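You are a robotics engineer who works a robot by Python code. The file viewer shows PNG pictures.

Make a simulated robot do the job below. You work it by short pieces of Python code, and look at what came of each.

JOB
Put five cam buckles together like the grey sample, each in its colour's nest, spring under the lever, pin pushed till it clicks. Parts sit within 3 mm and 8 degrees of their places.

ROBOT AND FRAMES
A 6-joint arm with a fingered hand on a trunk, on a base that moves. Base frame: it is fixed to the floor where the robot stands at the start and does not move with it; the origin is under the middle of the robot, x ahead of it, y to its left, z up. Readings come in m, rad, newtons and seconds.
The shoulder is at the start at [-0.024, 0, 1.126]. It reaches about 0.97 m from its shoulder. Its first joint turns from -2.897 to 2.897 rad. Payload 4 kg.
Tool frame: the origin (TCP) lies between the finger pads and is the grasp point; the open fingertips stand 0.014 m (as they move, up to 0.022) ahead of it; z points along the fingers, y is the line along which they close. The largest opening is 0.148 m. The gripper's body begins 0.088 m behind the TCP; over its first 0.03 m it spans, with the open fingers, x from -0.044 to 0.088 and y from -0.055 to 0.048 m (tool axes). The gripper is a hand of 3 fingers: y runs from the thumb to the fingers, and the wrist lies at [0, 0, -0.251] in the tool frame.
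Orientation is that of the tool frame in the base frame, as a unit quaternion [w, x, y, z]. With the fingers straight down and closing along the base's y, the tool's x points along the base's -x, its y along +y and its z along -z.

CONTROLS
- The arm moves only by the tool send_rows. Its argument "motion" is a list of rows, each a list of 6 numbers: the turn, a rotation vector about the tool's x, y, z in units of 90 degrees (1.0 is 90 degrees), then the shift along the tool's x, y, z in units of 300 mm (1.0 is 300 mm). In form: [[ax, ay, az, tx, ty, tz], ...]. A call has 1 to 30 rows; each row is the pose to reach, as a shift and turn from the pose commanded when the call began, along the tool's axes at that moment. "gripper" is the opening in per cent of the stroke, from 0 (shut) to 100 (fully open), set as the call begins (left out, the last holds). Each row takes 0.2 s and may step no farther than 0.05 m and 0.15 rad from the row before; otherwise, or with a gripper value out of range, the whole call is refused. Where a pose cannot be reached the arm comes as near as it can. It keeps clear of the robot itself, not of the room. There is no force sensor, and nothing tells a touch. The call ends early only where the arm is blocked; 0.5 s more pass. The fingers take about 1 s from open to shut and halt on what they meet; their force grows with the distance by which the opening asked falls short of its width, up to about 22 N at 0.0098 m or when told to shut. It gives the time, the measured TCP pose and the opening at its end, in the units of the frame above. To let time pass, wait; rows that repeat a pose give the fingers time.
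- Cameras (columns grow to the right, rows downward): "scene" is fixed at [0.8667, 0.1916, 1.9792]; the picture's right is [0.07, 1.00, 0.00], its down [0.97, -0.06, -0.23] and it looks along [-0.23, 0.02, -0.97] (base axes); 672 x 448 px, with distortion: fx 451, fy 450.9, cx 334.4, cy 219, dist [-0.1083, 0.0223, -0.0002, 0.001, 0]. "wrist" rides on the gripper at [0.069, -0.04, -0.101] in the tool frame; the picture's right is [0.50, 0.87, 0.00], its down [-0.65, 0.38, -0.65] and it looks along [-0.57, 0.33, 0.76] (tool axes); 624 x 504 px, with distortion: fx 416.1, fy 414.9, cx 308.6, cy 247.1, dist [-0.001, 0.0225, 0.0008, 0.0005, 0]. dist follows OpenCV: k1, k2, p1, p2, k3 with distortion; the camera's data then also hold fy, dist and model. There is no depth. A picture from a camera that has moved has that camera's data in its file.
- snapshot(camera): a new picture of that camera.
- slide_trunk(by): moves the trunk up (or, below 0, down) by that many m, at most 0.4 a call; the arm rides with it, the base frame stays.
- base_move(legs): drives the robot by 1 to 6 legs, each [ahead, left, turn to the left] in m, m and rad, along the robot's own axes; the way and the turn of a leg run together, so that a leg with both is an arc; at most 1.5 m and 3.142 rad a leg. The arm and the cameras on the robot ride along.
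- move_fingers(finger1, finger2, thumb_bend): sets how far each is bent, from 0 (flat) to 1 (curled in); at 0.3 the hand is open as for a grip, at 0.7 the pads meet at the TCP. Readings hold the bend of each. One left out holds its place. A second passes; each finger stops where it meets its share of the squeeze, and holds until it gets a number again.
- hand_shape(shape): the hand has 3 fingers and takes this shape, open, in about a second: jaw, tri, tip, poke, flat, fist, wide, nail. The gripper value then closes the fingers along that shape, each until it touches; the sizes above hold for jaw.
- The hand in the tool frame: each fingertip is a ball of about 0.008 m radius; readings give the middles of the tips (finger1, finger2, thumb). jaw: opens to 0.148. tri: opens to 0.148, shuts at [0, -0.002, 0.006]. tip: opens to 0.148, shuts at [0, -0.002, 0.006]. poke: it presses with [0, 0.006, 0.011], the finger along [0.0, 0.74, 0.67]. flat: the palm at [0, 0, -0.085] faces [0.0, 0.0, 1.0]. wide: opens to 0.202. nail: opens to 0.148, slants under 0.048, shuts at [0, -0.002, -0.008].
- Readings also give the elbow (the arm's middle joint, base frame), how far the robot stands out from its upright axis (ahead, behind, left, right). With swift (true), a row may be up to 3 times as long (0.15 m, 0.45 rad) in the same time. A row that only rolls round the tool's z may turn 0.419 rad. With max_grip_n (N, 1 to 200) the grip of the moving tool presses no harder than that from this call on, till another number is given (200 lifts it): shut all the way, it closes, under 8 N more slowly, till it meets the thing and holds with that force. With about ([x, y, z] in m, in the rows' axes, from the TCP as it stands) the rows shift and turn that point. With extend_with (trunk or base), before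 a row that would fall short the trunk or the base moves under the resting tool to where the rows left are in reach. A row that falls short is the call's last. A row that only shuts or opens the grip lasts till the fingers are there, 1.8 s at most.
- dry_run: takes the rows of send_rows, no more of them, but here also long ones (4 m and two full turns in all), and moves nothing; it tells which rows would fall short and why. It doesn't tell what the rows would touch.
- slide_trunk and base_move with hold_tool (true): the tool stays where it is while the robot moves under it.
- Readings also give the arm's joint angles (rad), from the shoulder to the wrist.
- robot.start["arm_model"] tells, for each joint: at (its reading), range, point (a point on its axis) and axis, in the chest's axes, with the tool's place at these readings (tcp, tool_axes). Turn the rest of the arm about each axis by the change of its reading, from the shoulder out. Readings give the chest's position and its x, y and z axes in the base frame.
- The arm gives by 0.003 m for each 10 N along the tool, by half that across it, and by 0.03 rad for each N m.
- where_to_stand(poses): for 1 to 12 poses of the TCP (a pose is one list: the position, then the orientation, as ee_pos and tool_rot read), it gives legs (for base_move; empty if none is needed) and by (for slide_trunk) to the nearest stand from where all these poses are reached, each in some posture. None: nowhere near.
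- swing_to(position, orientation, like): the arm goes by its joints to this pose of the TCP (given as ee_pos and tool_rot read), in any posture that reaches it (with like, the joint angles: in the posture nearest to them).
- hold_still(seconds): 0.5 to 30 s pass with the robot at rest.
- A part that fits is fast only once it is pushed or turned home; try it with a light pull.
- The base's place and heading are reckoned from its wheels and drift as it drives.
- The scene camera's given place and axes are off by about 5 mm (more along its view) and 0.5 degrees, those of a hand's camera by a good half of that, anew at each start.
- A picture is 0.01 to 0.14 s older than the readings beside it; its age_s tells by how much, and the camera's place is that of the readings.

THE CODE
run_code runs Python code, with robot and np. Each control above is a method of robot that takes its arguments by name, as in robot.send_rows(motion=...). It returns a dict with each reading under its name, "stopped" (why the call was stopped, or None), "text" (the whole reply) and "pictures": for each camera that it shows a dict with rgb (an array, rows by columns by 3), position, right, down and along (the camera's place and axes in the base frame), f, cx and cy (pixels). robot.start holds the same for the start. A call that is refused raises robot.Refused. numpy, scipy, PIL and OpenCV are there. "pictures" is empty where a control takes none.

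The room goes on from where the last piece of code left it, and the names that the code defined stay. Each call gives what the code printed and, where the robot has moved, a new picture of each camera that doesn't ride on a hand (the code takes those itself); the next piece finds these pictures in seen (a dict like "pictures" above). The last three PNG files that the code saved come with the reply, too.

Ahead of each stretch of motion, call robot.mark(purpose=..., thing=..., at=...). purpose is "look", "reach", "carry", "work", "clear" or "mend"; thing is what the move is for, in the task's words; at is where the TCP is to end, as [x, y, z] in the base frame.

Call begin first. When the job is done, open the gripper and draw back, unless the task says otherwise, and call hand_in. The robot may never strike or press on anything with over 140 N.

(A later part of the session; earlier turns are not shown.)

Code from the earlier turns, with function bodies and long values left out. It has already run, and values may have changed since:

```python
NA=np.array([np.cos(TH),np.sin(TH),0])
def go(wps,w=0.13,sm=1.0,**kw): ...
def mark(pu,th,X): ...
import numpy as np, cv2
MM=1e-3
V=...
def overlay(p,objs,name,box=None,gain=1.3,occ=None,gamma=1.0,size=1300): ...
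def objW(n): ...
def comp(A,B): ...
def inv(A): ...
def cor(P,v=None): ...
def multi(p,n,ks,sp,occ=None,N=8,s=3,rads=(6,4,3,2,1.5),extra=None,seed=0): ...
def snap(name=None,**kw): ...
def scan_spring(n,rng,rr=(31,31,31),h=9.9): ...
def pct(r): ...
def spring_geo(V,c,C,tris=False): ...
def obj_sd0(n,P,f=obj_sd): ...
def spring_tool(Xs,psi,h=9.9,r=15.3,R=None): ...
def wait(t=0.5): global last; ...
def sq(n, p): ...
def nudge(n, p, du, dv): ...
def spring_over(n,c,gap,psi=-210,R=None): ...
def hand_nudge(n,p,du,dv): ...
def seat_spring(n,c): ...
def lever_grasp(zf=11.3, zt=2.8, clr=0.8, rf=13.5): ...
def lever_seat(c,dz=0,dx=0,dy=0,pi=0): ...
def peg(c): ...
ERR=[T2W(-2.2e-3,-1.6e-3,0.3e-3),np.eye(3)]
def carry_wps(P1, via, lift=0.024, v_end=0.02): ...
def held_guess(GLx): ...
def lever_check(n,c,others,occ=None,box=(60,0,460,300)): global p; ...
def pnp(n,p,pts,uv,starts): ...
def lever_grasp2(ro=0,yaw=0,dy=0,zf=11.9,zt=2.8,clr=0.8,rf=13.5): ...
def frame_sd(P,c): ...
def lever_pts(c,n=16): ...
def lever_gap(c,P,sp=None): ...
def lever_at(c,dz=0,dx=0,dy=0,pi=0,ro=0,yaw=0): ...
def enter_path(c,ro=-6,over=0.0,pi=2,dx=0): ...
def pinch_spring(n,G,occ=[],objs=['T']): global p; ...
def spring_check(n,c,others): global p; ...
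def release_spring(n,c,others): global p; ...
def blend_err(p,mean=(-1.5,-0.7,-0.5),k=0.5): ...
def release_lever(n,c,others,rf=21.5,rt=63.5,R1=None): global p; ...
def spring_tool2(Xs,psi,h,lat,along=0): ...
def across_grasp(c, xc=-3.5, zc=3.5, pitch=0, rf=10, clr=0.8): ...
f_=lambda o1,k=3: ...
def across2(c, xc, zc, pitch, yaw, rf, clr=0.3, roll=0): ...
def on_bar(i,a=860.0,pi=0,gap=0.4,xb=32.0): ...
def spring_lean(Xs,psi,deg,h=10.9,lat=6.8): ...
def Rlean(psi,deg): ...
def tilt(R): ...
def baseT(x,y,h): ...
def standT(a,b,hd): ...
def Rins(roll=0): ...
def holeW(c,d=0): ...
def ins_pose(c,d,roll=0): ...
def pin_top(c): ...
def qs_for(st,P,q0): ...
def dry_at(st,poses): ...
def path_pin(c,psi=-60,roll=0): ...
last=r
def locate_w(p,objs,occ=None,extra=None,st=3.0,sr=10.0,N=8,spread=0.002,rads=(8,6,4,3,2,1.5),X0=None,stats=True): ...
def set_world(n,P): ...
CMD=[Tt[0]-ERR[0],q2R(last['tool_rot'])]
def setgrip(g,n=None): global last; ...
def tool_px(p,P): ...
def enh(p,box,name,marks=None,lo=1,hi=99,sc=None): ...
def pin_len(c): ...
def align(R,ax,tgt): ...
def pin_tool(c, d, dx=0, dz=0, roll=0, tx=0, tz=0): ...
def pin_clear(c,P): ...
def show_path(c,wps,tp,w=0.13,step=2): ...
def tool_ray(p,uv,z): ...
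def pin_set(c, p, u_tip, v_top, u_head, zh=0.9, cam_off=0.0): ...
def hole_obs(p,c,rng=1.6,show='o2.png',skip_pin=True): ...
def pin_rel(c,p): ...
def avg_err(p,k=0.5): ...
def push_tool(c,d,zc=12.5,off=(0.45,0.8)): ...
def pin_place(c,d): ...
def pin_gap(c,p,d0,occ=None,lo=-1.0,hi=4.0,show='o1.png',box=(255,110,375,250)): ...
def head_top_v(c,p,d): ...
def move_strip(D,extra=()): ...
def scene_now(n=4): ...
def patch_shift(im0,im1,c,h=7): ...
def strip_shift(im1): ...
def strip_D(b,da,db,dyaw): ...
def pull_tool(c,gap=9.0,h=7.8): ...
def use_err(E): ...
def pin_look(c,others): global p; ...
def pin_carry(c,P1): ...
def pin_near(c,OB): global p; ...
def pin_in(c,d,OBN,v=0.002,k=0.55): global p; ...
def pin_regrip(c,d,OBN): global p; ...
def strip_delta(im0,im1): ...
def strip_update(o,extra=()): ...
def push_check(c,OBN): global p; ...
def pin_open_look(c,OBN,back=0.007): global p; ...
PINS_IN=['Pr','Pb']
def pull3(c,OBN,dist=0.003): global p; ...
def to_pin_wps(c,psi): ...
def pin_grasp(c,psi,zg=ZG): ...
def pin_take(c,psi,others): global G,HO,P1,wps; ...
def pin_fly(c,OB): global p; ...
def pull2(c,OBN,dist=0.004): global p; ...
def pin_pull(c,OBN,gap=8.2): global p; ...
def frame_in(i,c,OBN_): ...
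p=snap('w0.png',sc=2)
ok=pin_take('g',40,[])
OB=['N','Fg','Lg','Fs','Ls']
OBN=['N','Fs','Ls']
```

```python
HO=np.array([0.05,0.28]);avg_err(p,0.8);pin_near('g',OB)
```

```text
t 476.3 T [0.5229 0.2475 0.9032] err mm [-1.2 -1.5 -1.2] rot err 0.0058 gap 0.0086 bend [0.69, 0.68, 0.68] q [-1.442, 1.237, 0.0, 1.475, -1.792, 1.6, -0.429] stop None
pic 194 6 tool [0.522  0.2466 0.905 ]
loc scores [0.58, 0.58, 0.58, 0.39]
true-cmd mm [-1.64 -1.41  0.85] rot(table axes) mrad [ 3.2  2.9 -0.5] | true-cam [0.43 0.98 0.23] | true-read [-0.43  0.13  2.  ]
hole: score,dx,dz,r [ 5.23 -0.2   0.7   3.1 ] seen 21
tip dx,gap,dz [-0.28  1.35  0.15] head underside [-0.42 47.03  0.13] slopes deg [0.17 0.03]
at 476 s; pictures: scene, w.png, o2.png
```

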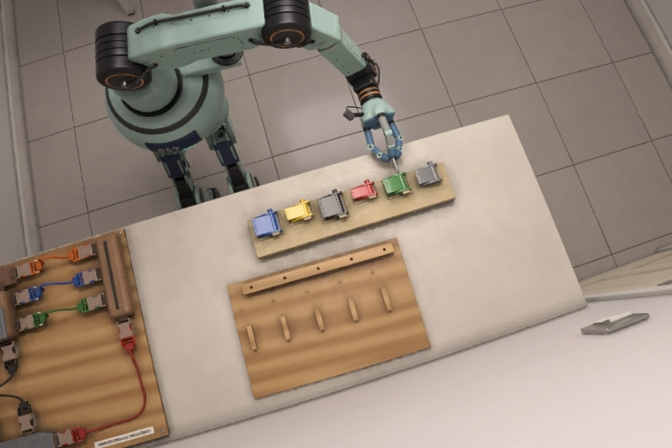

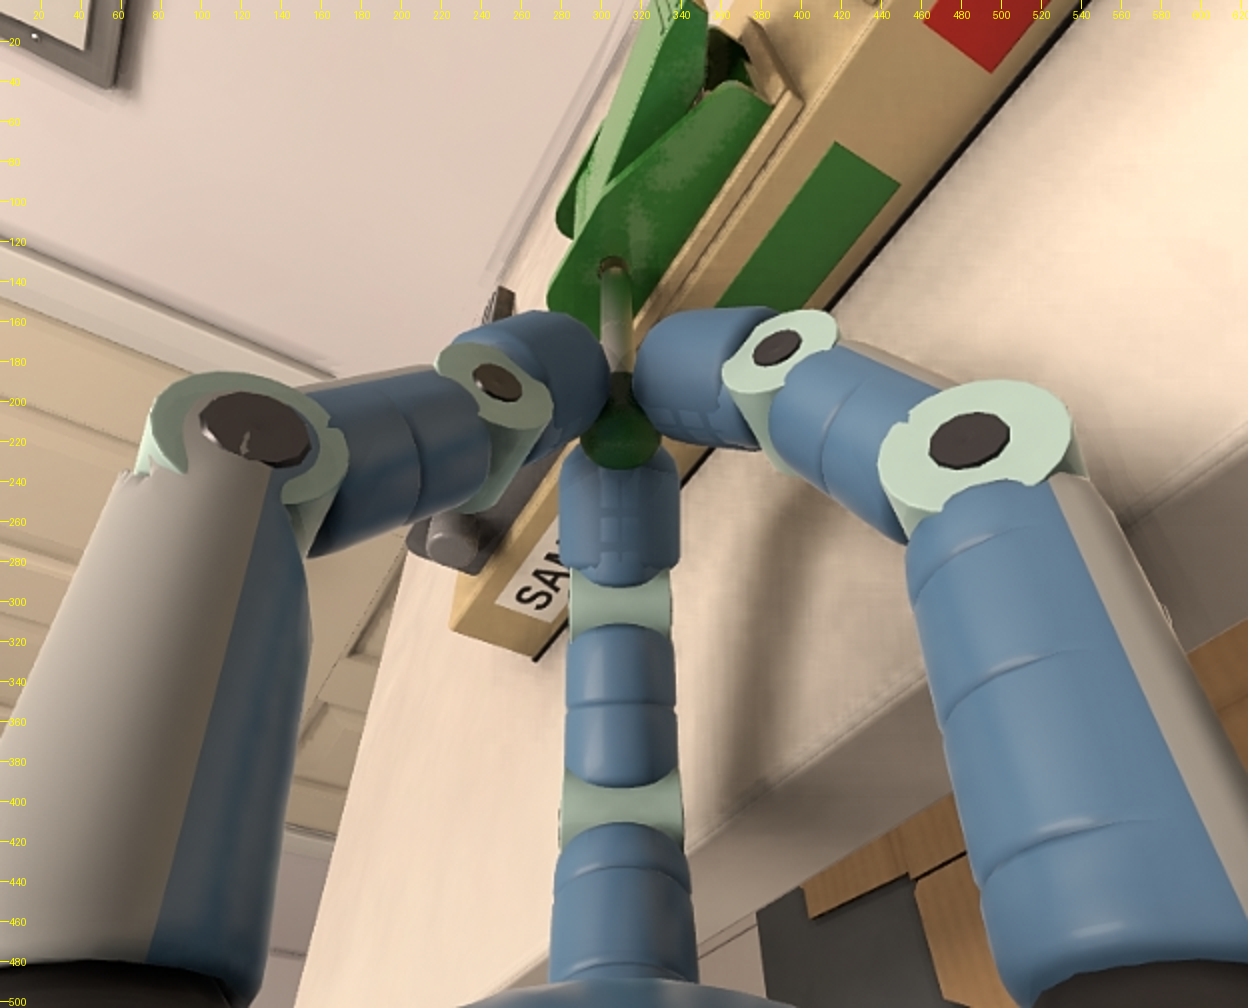

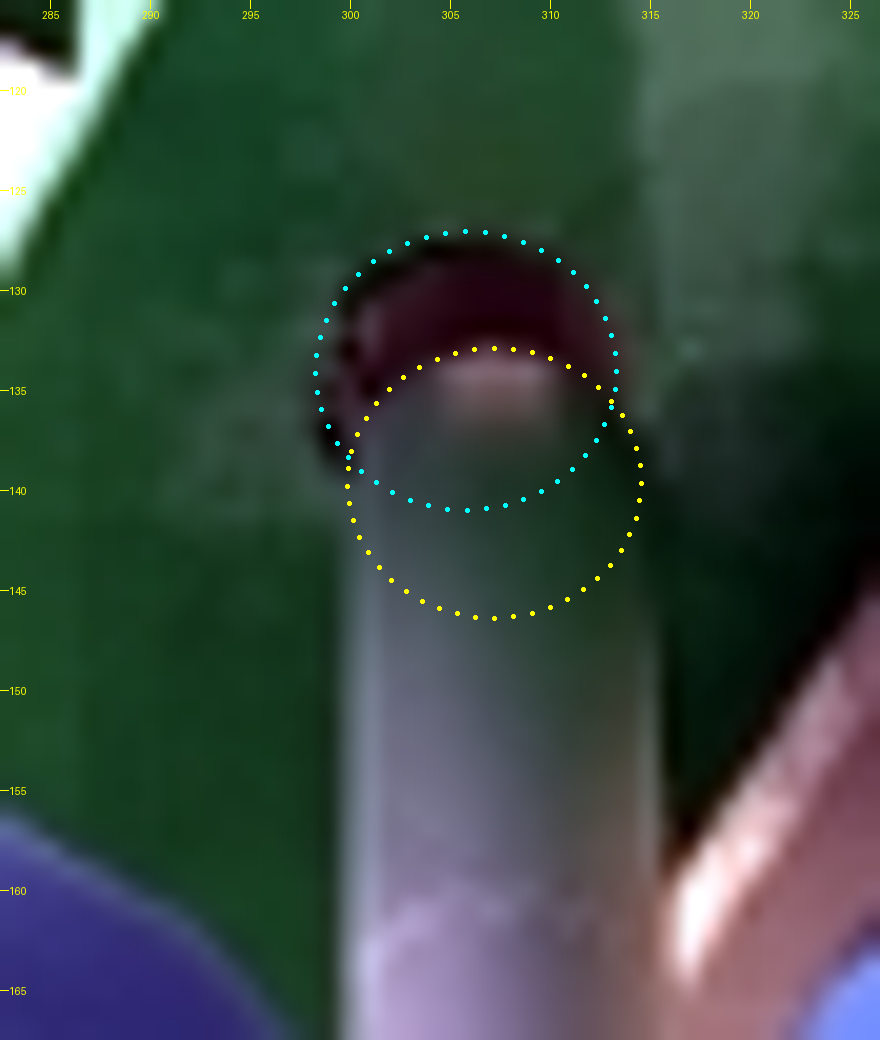

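```python
HO=np.array([0.0,0.35])
mark('work','green pin',pin_tool('g',11)[0])
sc0=scene_now()
pin_in('g',V['wg']-11,OBN)
sc1=scene_now();o=strip_delta(sc0,sc1)
```

```text
t 478.0 T [0.5351 0.248  0.9048] err mm [-1.4 -1.3  0.3] rot err 0.0051 gap 0.0086 bend [0.69, 0.68, 0.68] q [-1.421, 1.243, 0.0, 1.452, -1.803, 1.593, -0.443] stop None
[[8.6, 5.9, 6.5], [-11.4, 5.5, 4.7], [0.0, -11.5, 5.2]]
pic 195 6 tool [0.5344 0.2481 0.9038]
loc scores [0.51, 0.51, 0.51, 0.46]
true-cmd mm [-1.7  -0.87  0.73] rot(table axes) mrad [ 0.8  4.7 -6.9] | true-cam [0.42 0.47 1.46] | true-read [-0.28  0.47  0.44]
Fg scores [np.float64(0.66), np.float64(0.66), np.float64(0.66), np.float64(0.66)] -> [603.99 237.15 891.52  90.86   0.     0.  ]
tip dx,gap,dz [  0.02 -10.64   0.07] head underside [ 0.36 35.04  0.14] slopes deg [-0.43 -0.09]
strip ends moved (right,left) mm [ 0.01 -0.03] [-0.   -0.02]
at 478 s; pictures: scene, w.png, o1.png
```

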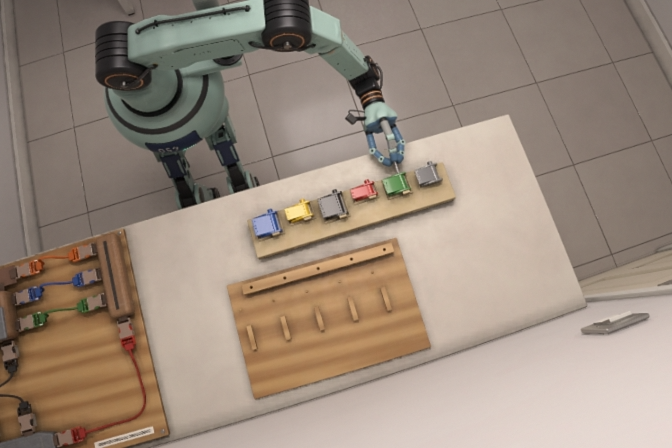

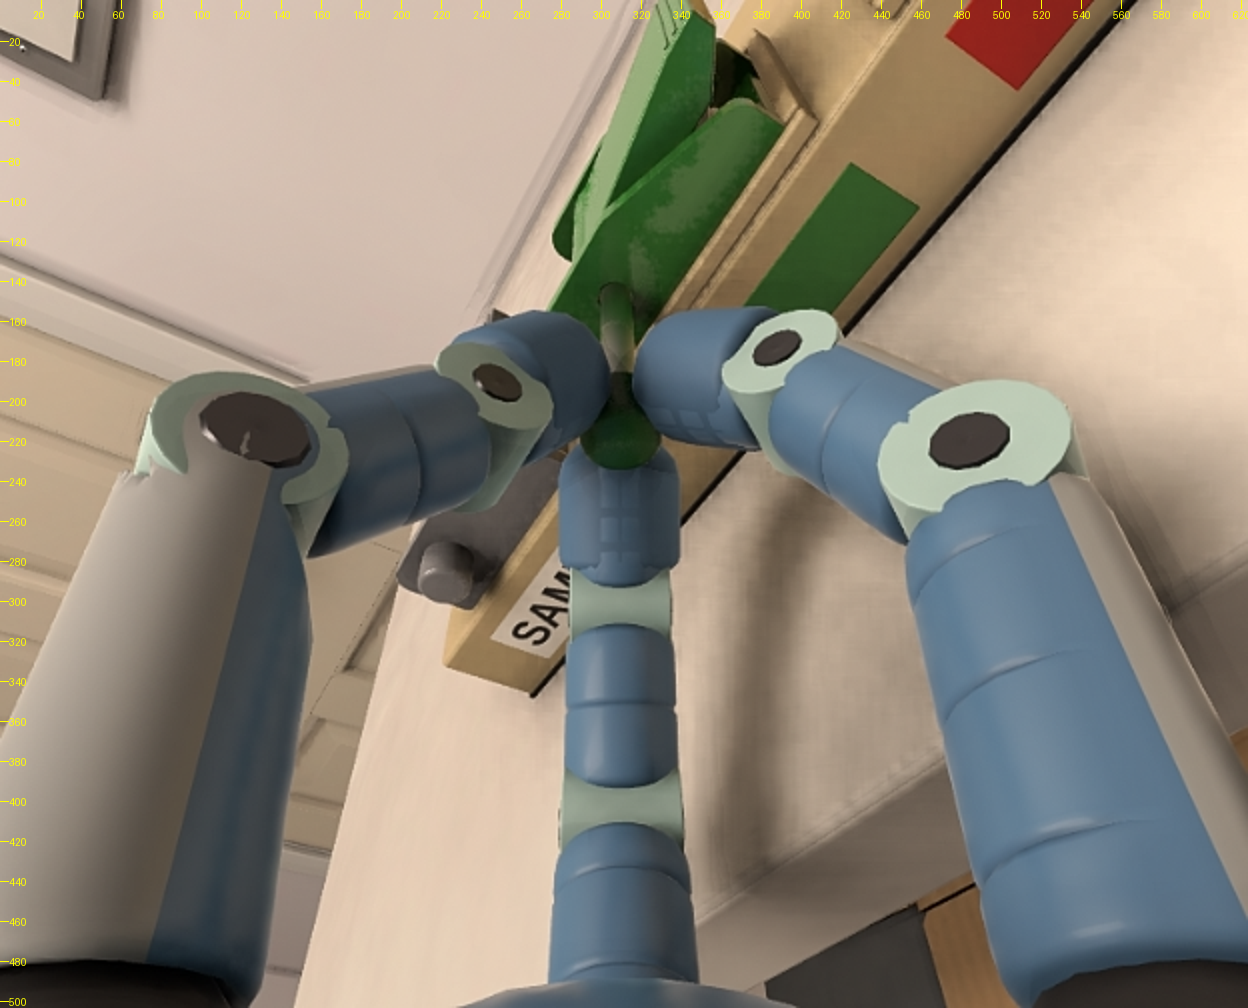

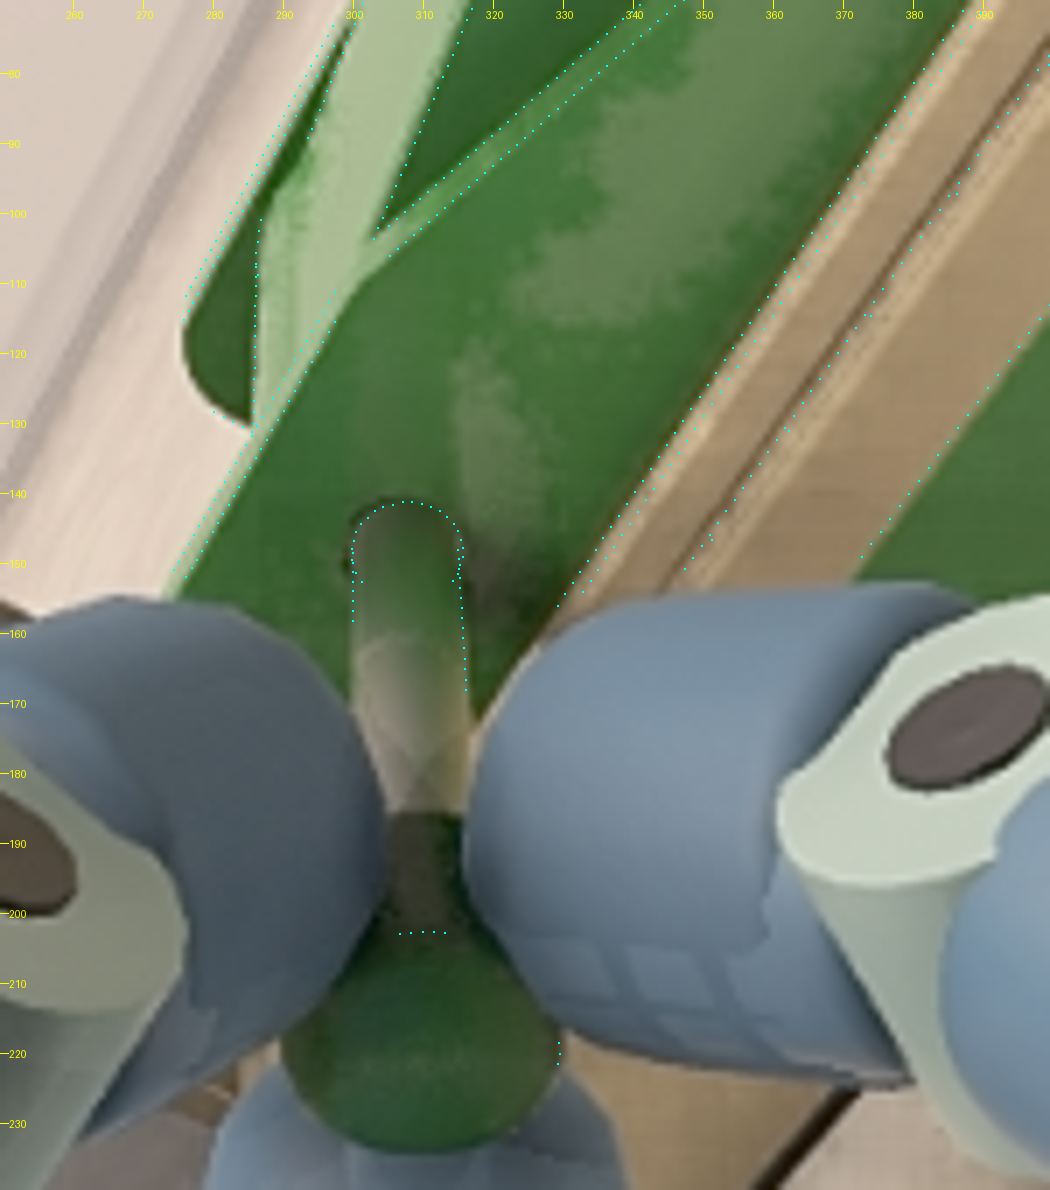

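```python
pin_in('g',10,OBN,v=0.003,k=0.5)
sc1=scene_now();o=strip_delta(sc0,sc1)
```

```text
t 480.3 T [0.5574 0.2483 0.9046] err mm [-4.3 -1.2 -0. ] rot err 0.0052 gap 0.0097 bend [0.69, 0.68, 0.67] q [-1.381, 1.237, 0.0, 1.45, -1.85, 1.567, -0.447] stop None
[[9.2, 5.4, 5.2], [-11.4, 5.5, 4.7], [0.0, -11.5, 5.2]]
pic 196 6 tool [0.5572 0.2476 0.9037]
loc scores [0.55, 0.54, 0.36, 0.27]
true-cmd mm [-3.98 -0.93  0.61] rot(table axes) mrad [-0.5  5.2  3.9] | true-cam [0.49 0.98 1.51] | true-read [0.28 0.31 0.61]
Fg scores [np.float64(0.64), np.float64(0.64), np.float64(0.64), np.float64(0.61)] -> [604.67 237.04 891.52  90.99   0.     0.  ]
tip dx,gap,dz [  0.71 -32.89   0.06] head underside [ 0.44 12.79  0.12] slopes deg [ 0.34 -0.08]
strip ends moved (right,left) mm [0.02 0.01] [ 0.01 -0.03]
at 480 s; pictures: scene, w.png, o1.png
```

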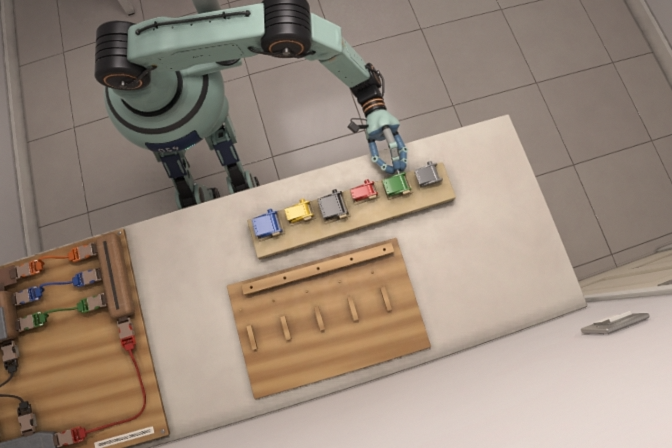

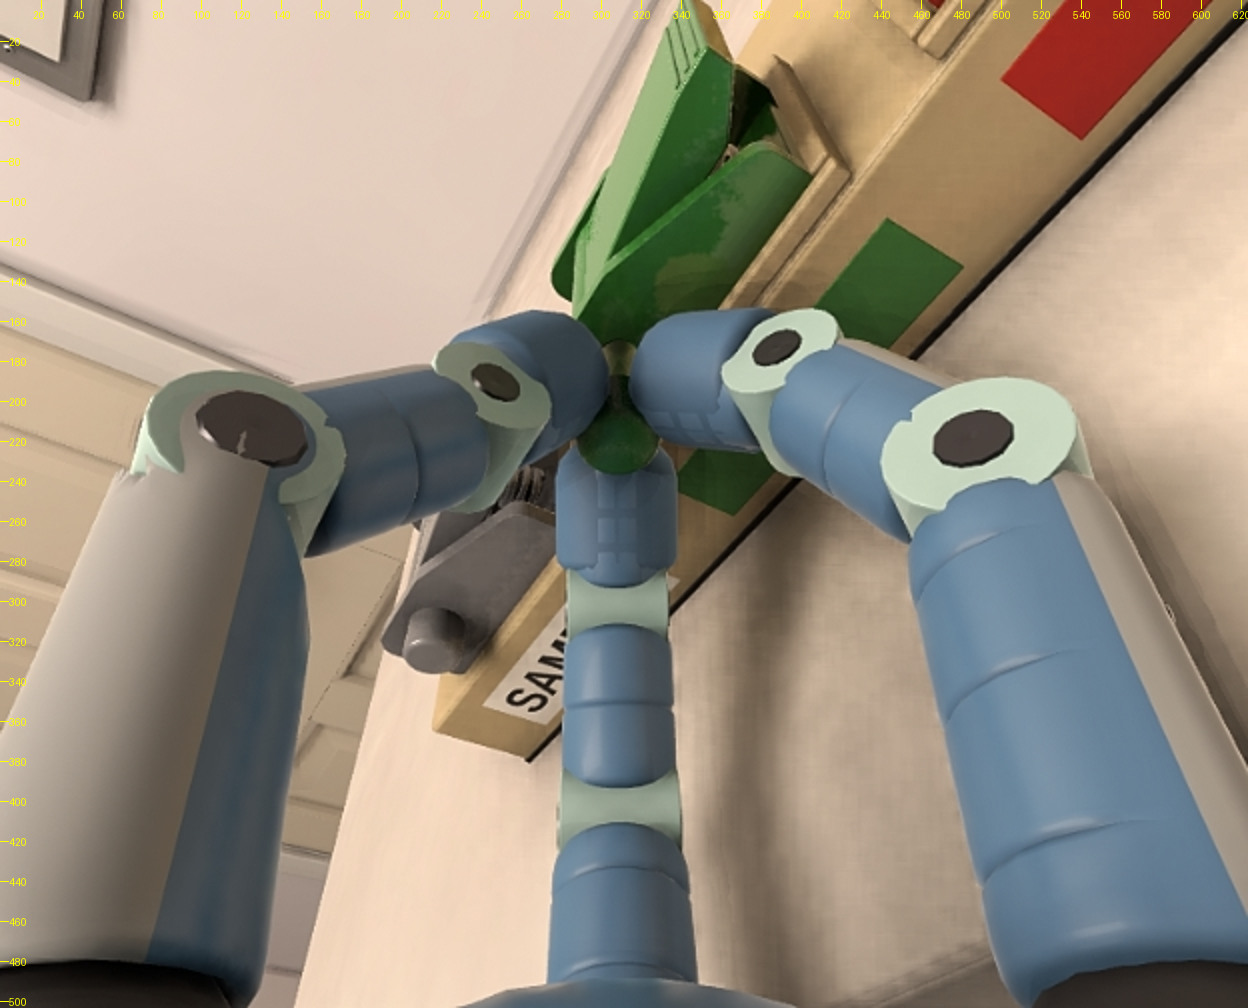

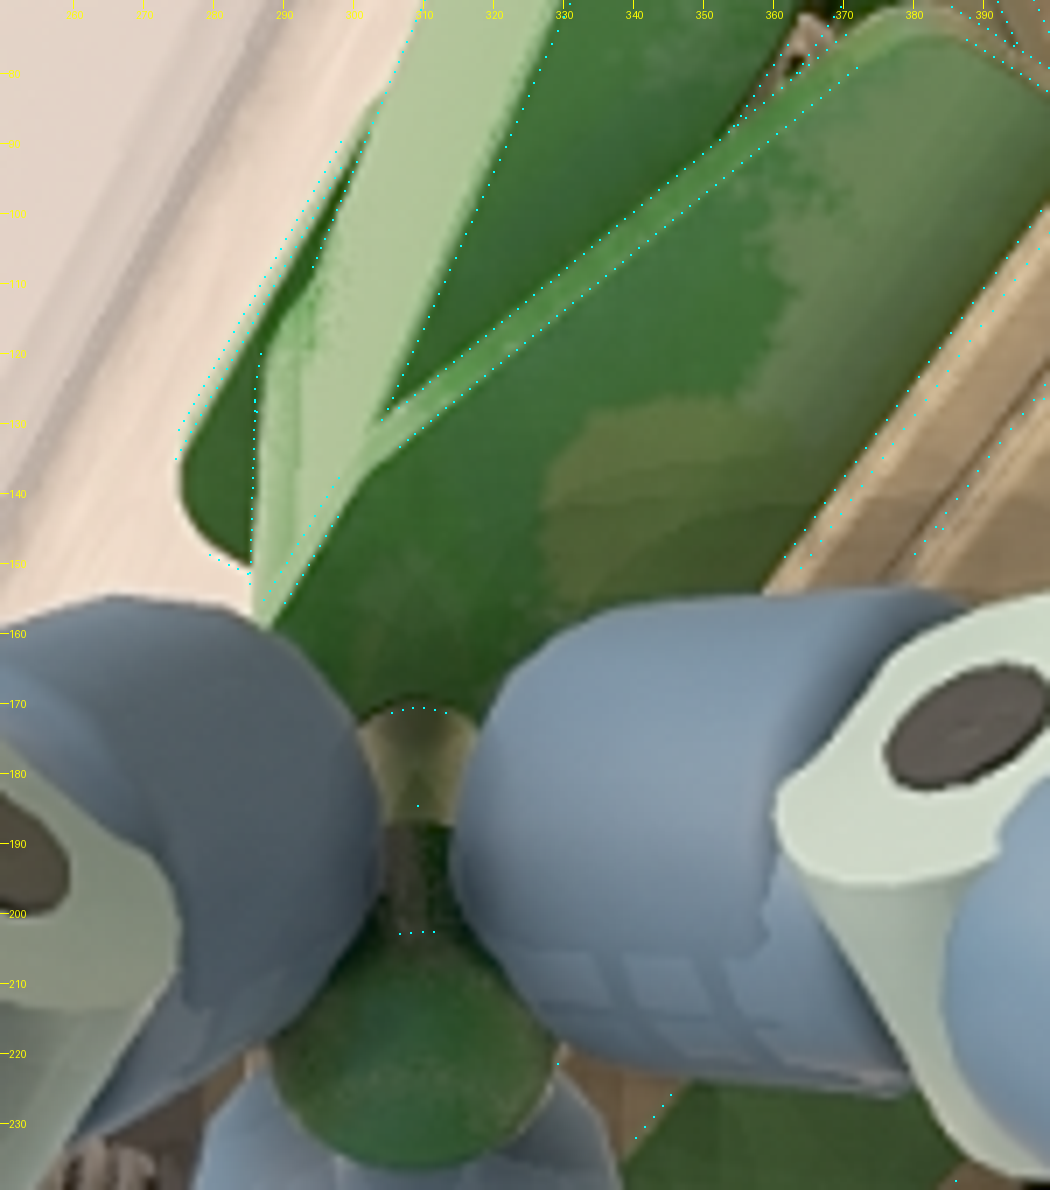

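```python
print(ERR[0]@NA)
d_=pin_regrip('g',13.5,OBN)
```

```text
-0.0018436899259384896
t 481.2 T [0.5578 0.2477 0.9046] err mm [-0.9 -1.7 -0. ] rot err 0.0053 gap 0.0181 bend [0.66, 0.65, 0.65] q [-1.381, 1.239, 0.0, 1.449, -1.848, 1.569, -0.447] stop None
t 482.3 T [0.5402 0.2486 0.9039] err mm [-0.7 -1.8 -0.9] rot err 0.0083 gap 0.0202 bend [0.65, 0.65, 0.65] q [-1.414, 1.244, 0.0, 1.454, -1.822, 1.593, -0.443] stop None
pic 197 6 tool [0.5383 0.2486 0.9051]
loc scores [0.56, 0.56, 0.55, 0.39]
true-cmd mm [-2.49 -0.8   0.63] rot(table axes) mrad [-2.9  9.3 -8.1] | true-cam [0.17 0.98 0.33] | true-read [-1.81  1.03  1.53]
Fg scores [np.float64(0.66), np.float64(0.65), np.float64(0.65), np.float64(0.65)] -> [604.28 236.97 891.52  90.76   0.     0.  ]
head gap candidates [(0.65, 14.25), (0.62, 14.0), (0.61, 14.5), (0.53, 13.75), (0.5, 14.75)]
at 482 s; pictures: scene, w.png, o1.png
```

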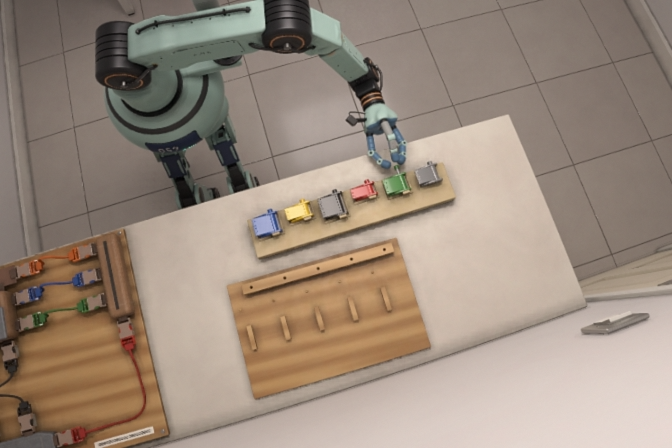

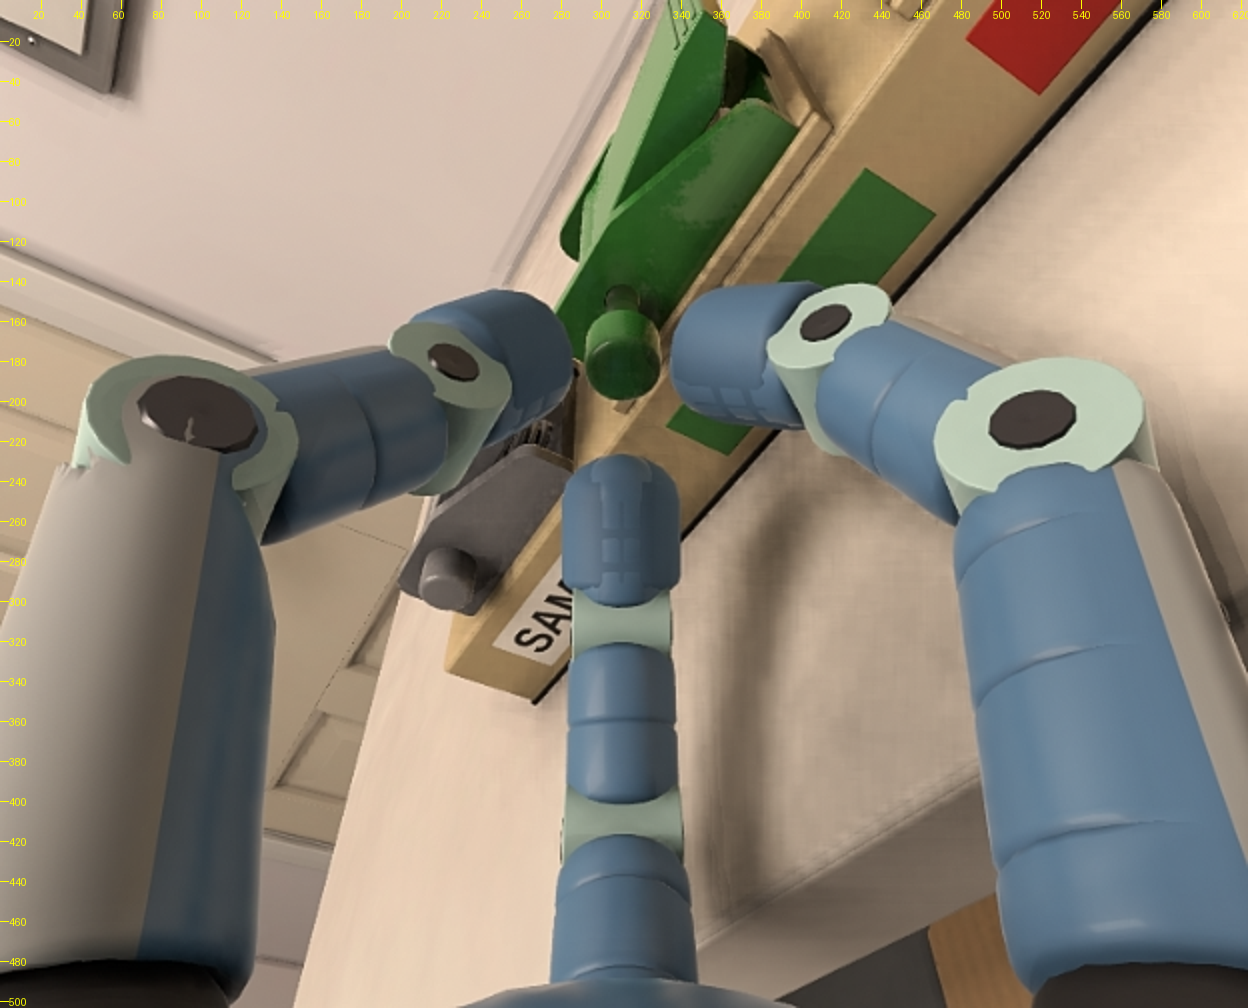

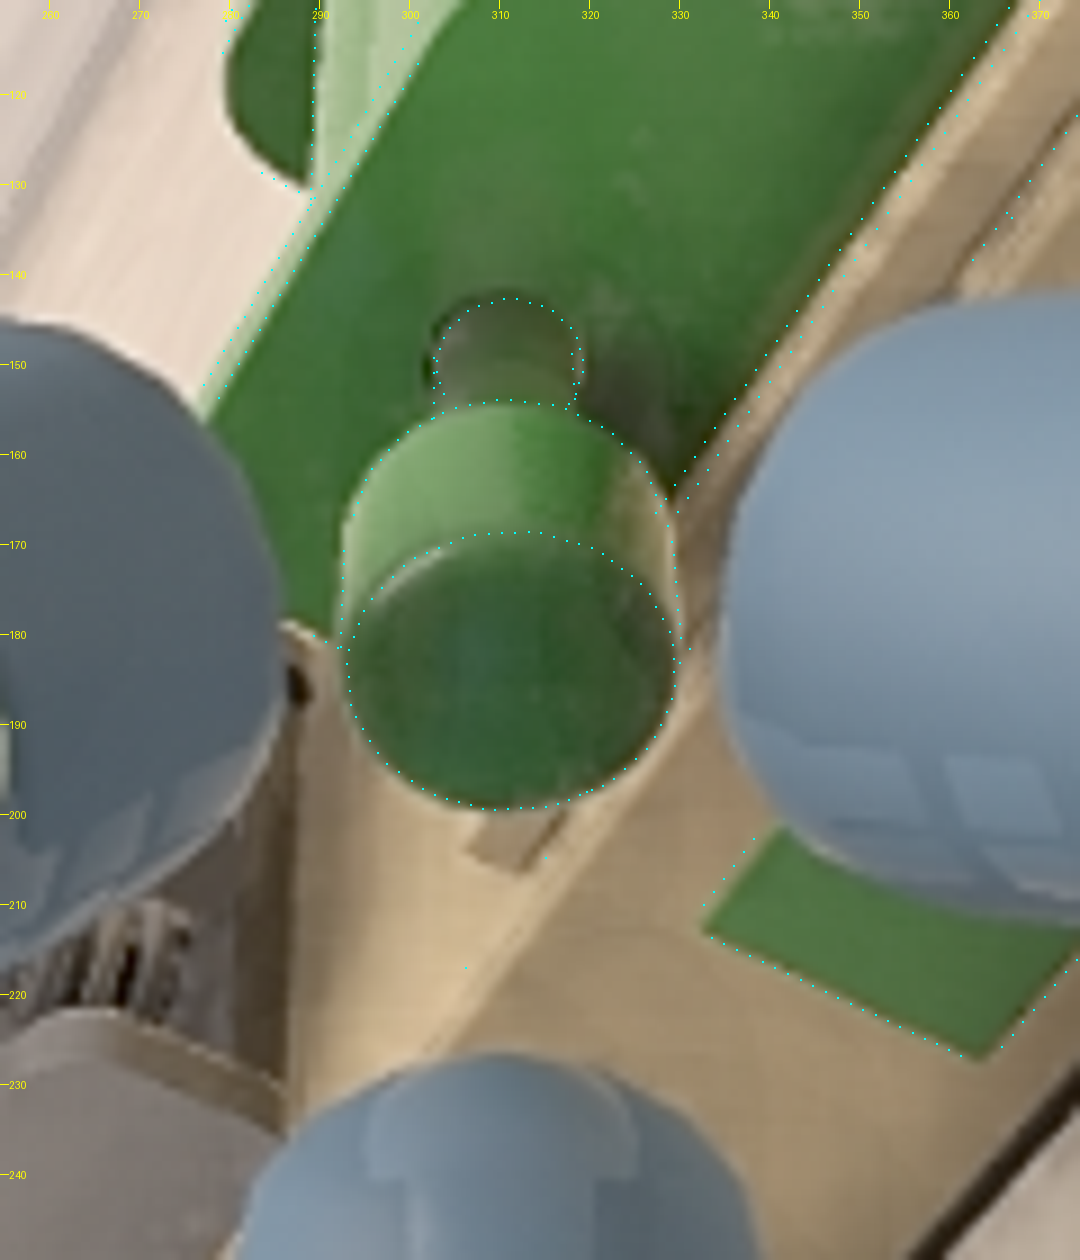

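```python
sc0=scene_now();avg_err(p,0.4);setgrip(0,30)
go([cor(push_tool('g',d_),0.003),cor(push_tool('g',-5.2),0.002)],sm=0)
sc1=scene_now();o=strip_delta(sc0,sc1);strip_update(o,PINS_IN);sc0=sc1
push_check('g',OBN)
```

```text
t 483.6 T [0.5403 0.2485 0.904 ] err mm [-0.6 -1.8 -0.8] rot err 0.0083 gap 0.0001 bend [0.7, 0.7, 0.7] q [-1.414, 1.244, 0.0, 1.454, -1.822, 1.593, -0.443] stop None
[[5.9, 4.2, 5.9], [-6.3, 4.3, 5.1], [0.4, -6.6, 5.9]]
t 486.7 T [0.5636 0.249  0.9038] err mm [-1.  -1.8 -1.1] rot err 0.0041 gap 0.0001 bend [0.79, 0.74, 0.88] q [-1.37, 1.251, 0.0, 1.429, -1.866, 1.581, -0.449] stop None
strip ends moved (right,left) mm [-0.24 -0.05] [2.06 0.01]
[[-15.0, 5.8, -3.6], [-5.1, -10.9, 1.5], [-0.2, 7.3, -0.1]]
pic 198 3 tool [0.5624 0.2497 0.9045]
loc scores [0.53, 0.52, 0.49, 0.42]
true-cmd mm [-1.78 -1.76 -0.21] rot(table axes) mrad [  3.5 -10.5  -3.4] | true-cam [ 0.3  -0.61  0.19] | true-read [-0.83  0.01  0.86]
head gap by TCP -3.95 [(0, 167.7), (1, 169.3), (2, 170.9), (4, 174.0), (8, 180.6)]
at 487 s; pictures: scene, w.png, o1.png
```

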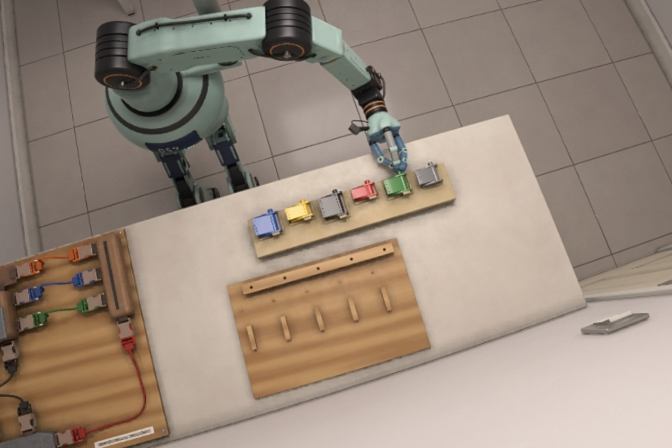

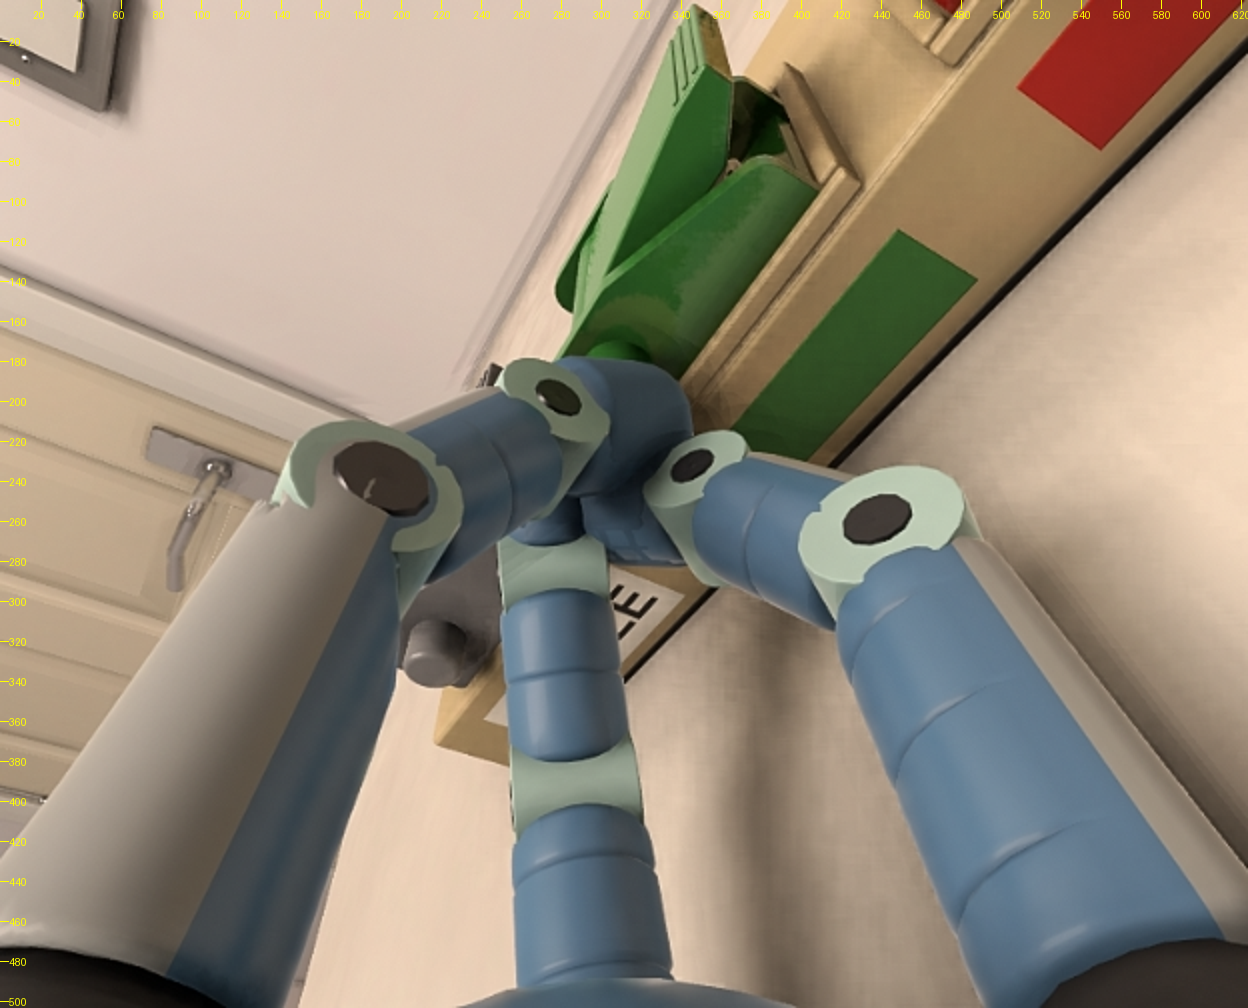

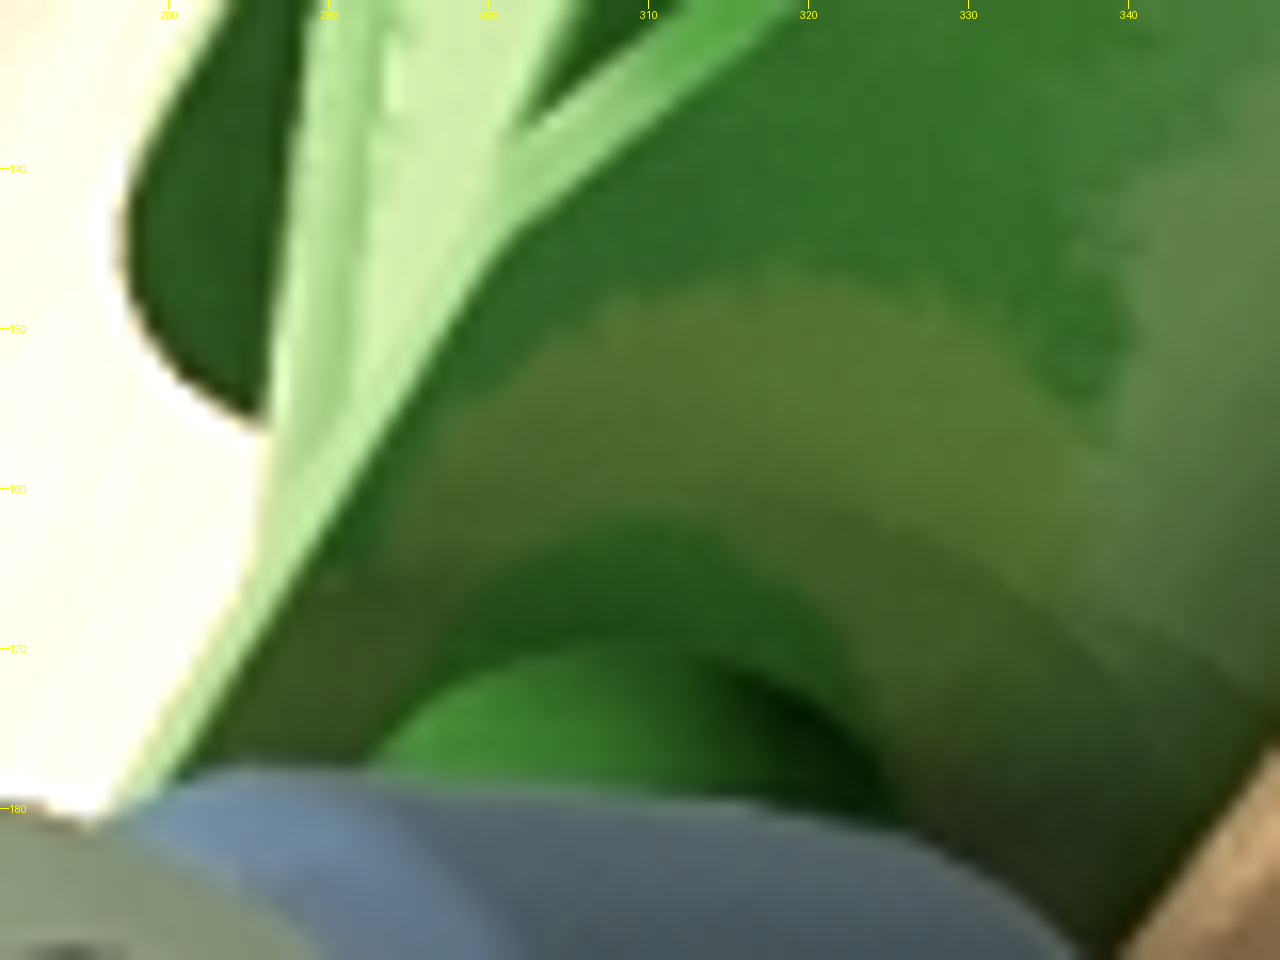

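```python
mark('mend','green pin',CMD[0]-NA*0.012)
go([(CMD[0]-NA*0.009,CMD[1],0.005)],sm=0)
print((np.array(last['fingertips'])/MM).round(1).tolist())
go([(CMD[0]-NA*0.003,CMD[1],0.001)],sm=0,gripper=pct(19.5))
print((np.array(last['fingertips'])/MM).round(1).tolist())
p=snap('w.png',sc=2)
locate_w(p,OBN,['Pg','Lg','Fg'],st=2,sr=4,N=6,spread=0.001,stats=False)
F0=objW('Fg')
multi(p,'Fg','aby',[.8,.4,.4],occ=['Pg','Lg','N'],N=8,s=1.5,rads=(4,3,2,1.5))
set_world('Lg',comp(comp(objW('Fg'),inv(F0)),objW('Lg')))
d_=pin_gap('g',p,0,lo=-2,hi=5,box=(265,100,375,230))
```

```text
t 488.1 T [0.5553 0.2484 0.9038] err mm [-0.2 -2.5 -1.1] rot err 0.0035 gap 0.0001 bend [0.77, 0.71, 0.84] q [-1.386, 1.251, 0.0, 1.44, -1.852, 1.59, -0.443] stop None
[[-11.7, 4.3, -1.5], [-10.0, -9.8, 6.0], [-0.1, 3.2, 3.1]]
t 489.7 T [0.5508 0.2491 0.9035] err mm [-1.7 -1.7 -1.4] rot err 0.0035 gap 0.0227 bend [0.64, 0.64, 0.64] q [-1.391, 1.251, 0.0, 1.442, -1.847, 1.593, -0.442] stop None
[[17.1, 10.0, 6.2], [-15.9, 9.6, 6.4], [0.0, -20.9, 5.6]]
pic 199 6 tool [0.5509 0.2492 0.9054]
loc scores [0.61, 0.61, 0.61, 0.61, 0.57, 0.34]
true-cmd mm [-1.84 -1.75  0.53] rot(table axes) mrad [ 3.1  2.8 -4.2] | true-cam [-0.21 -0.17  0.01] | true-read [-0.15 -0.05  1.91]
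Fg scores [np.float64(0.55), np.float64(0.53), np.float64(0.5), np.float64(0.5), np.float64(0.5), np.float64(0.49), np.float64(0.44), np.float64(0.32)] -> [604.46 237.37 891.52  91.19   0.     0.  ]
head gap candidates [(0.53, -0.5), (0.52, -0.25), (0.51, -1.0), (0.51, -1.25), (0.49, -0.75)]
at 490 s; pictures: scene, w.png, o1.png
```

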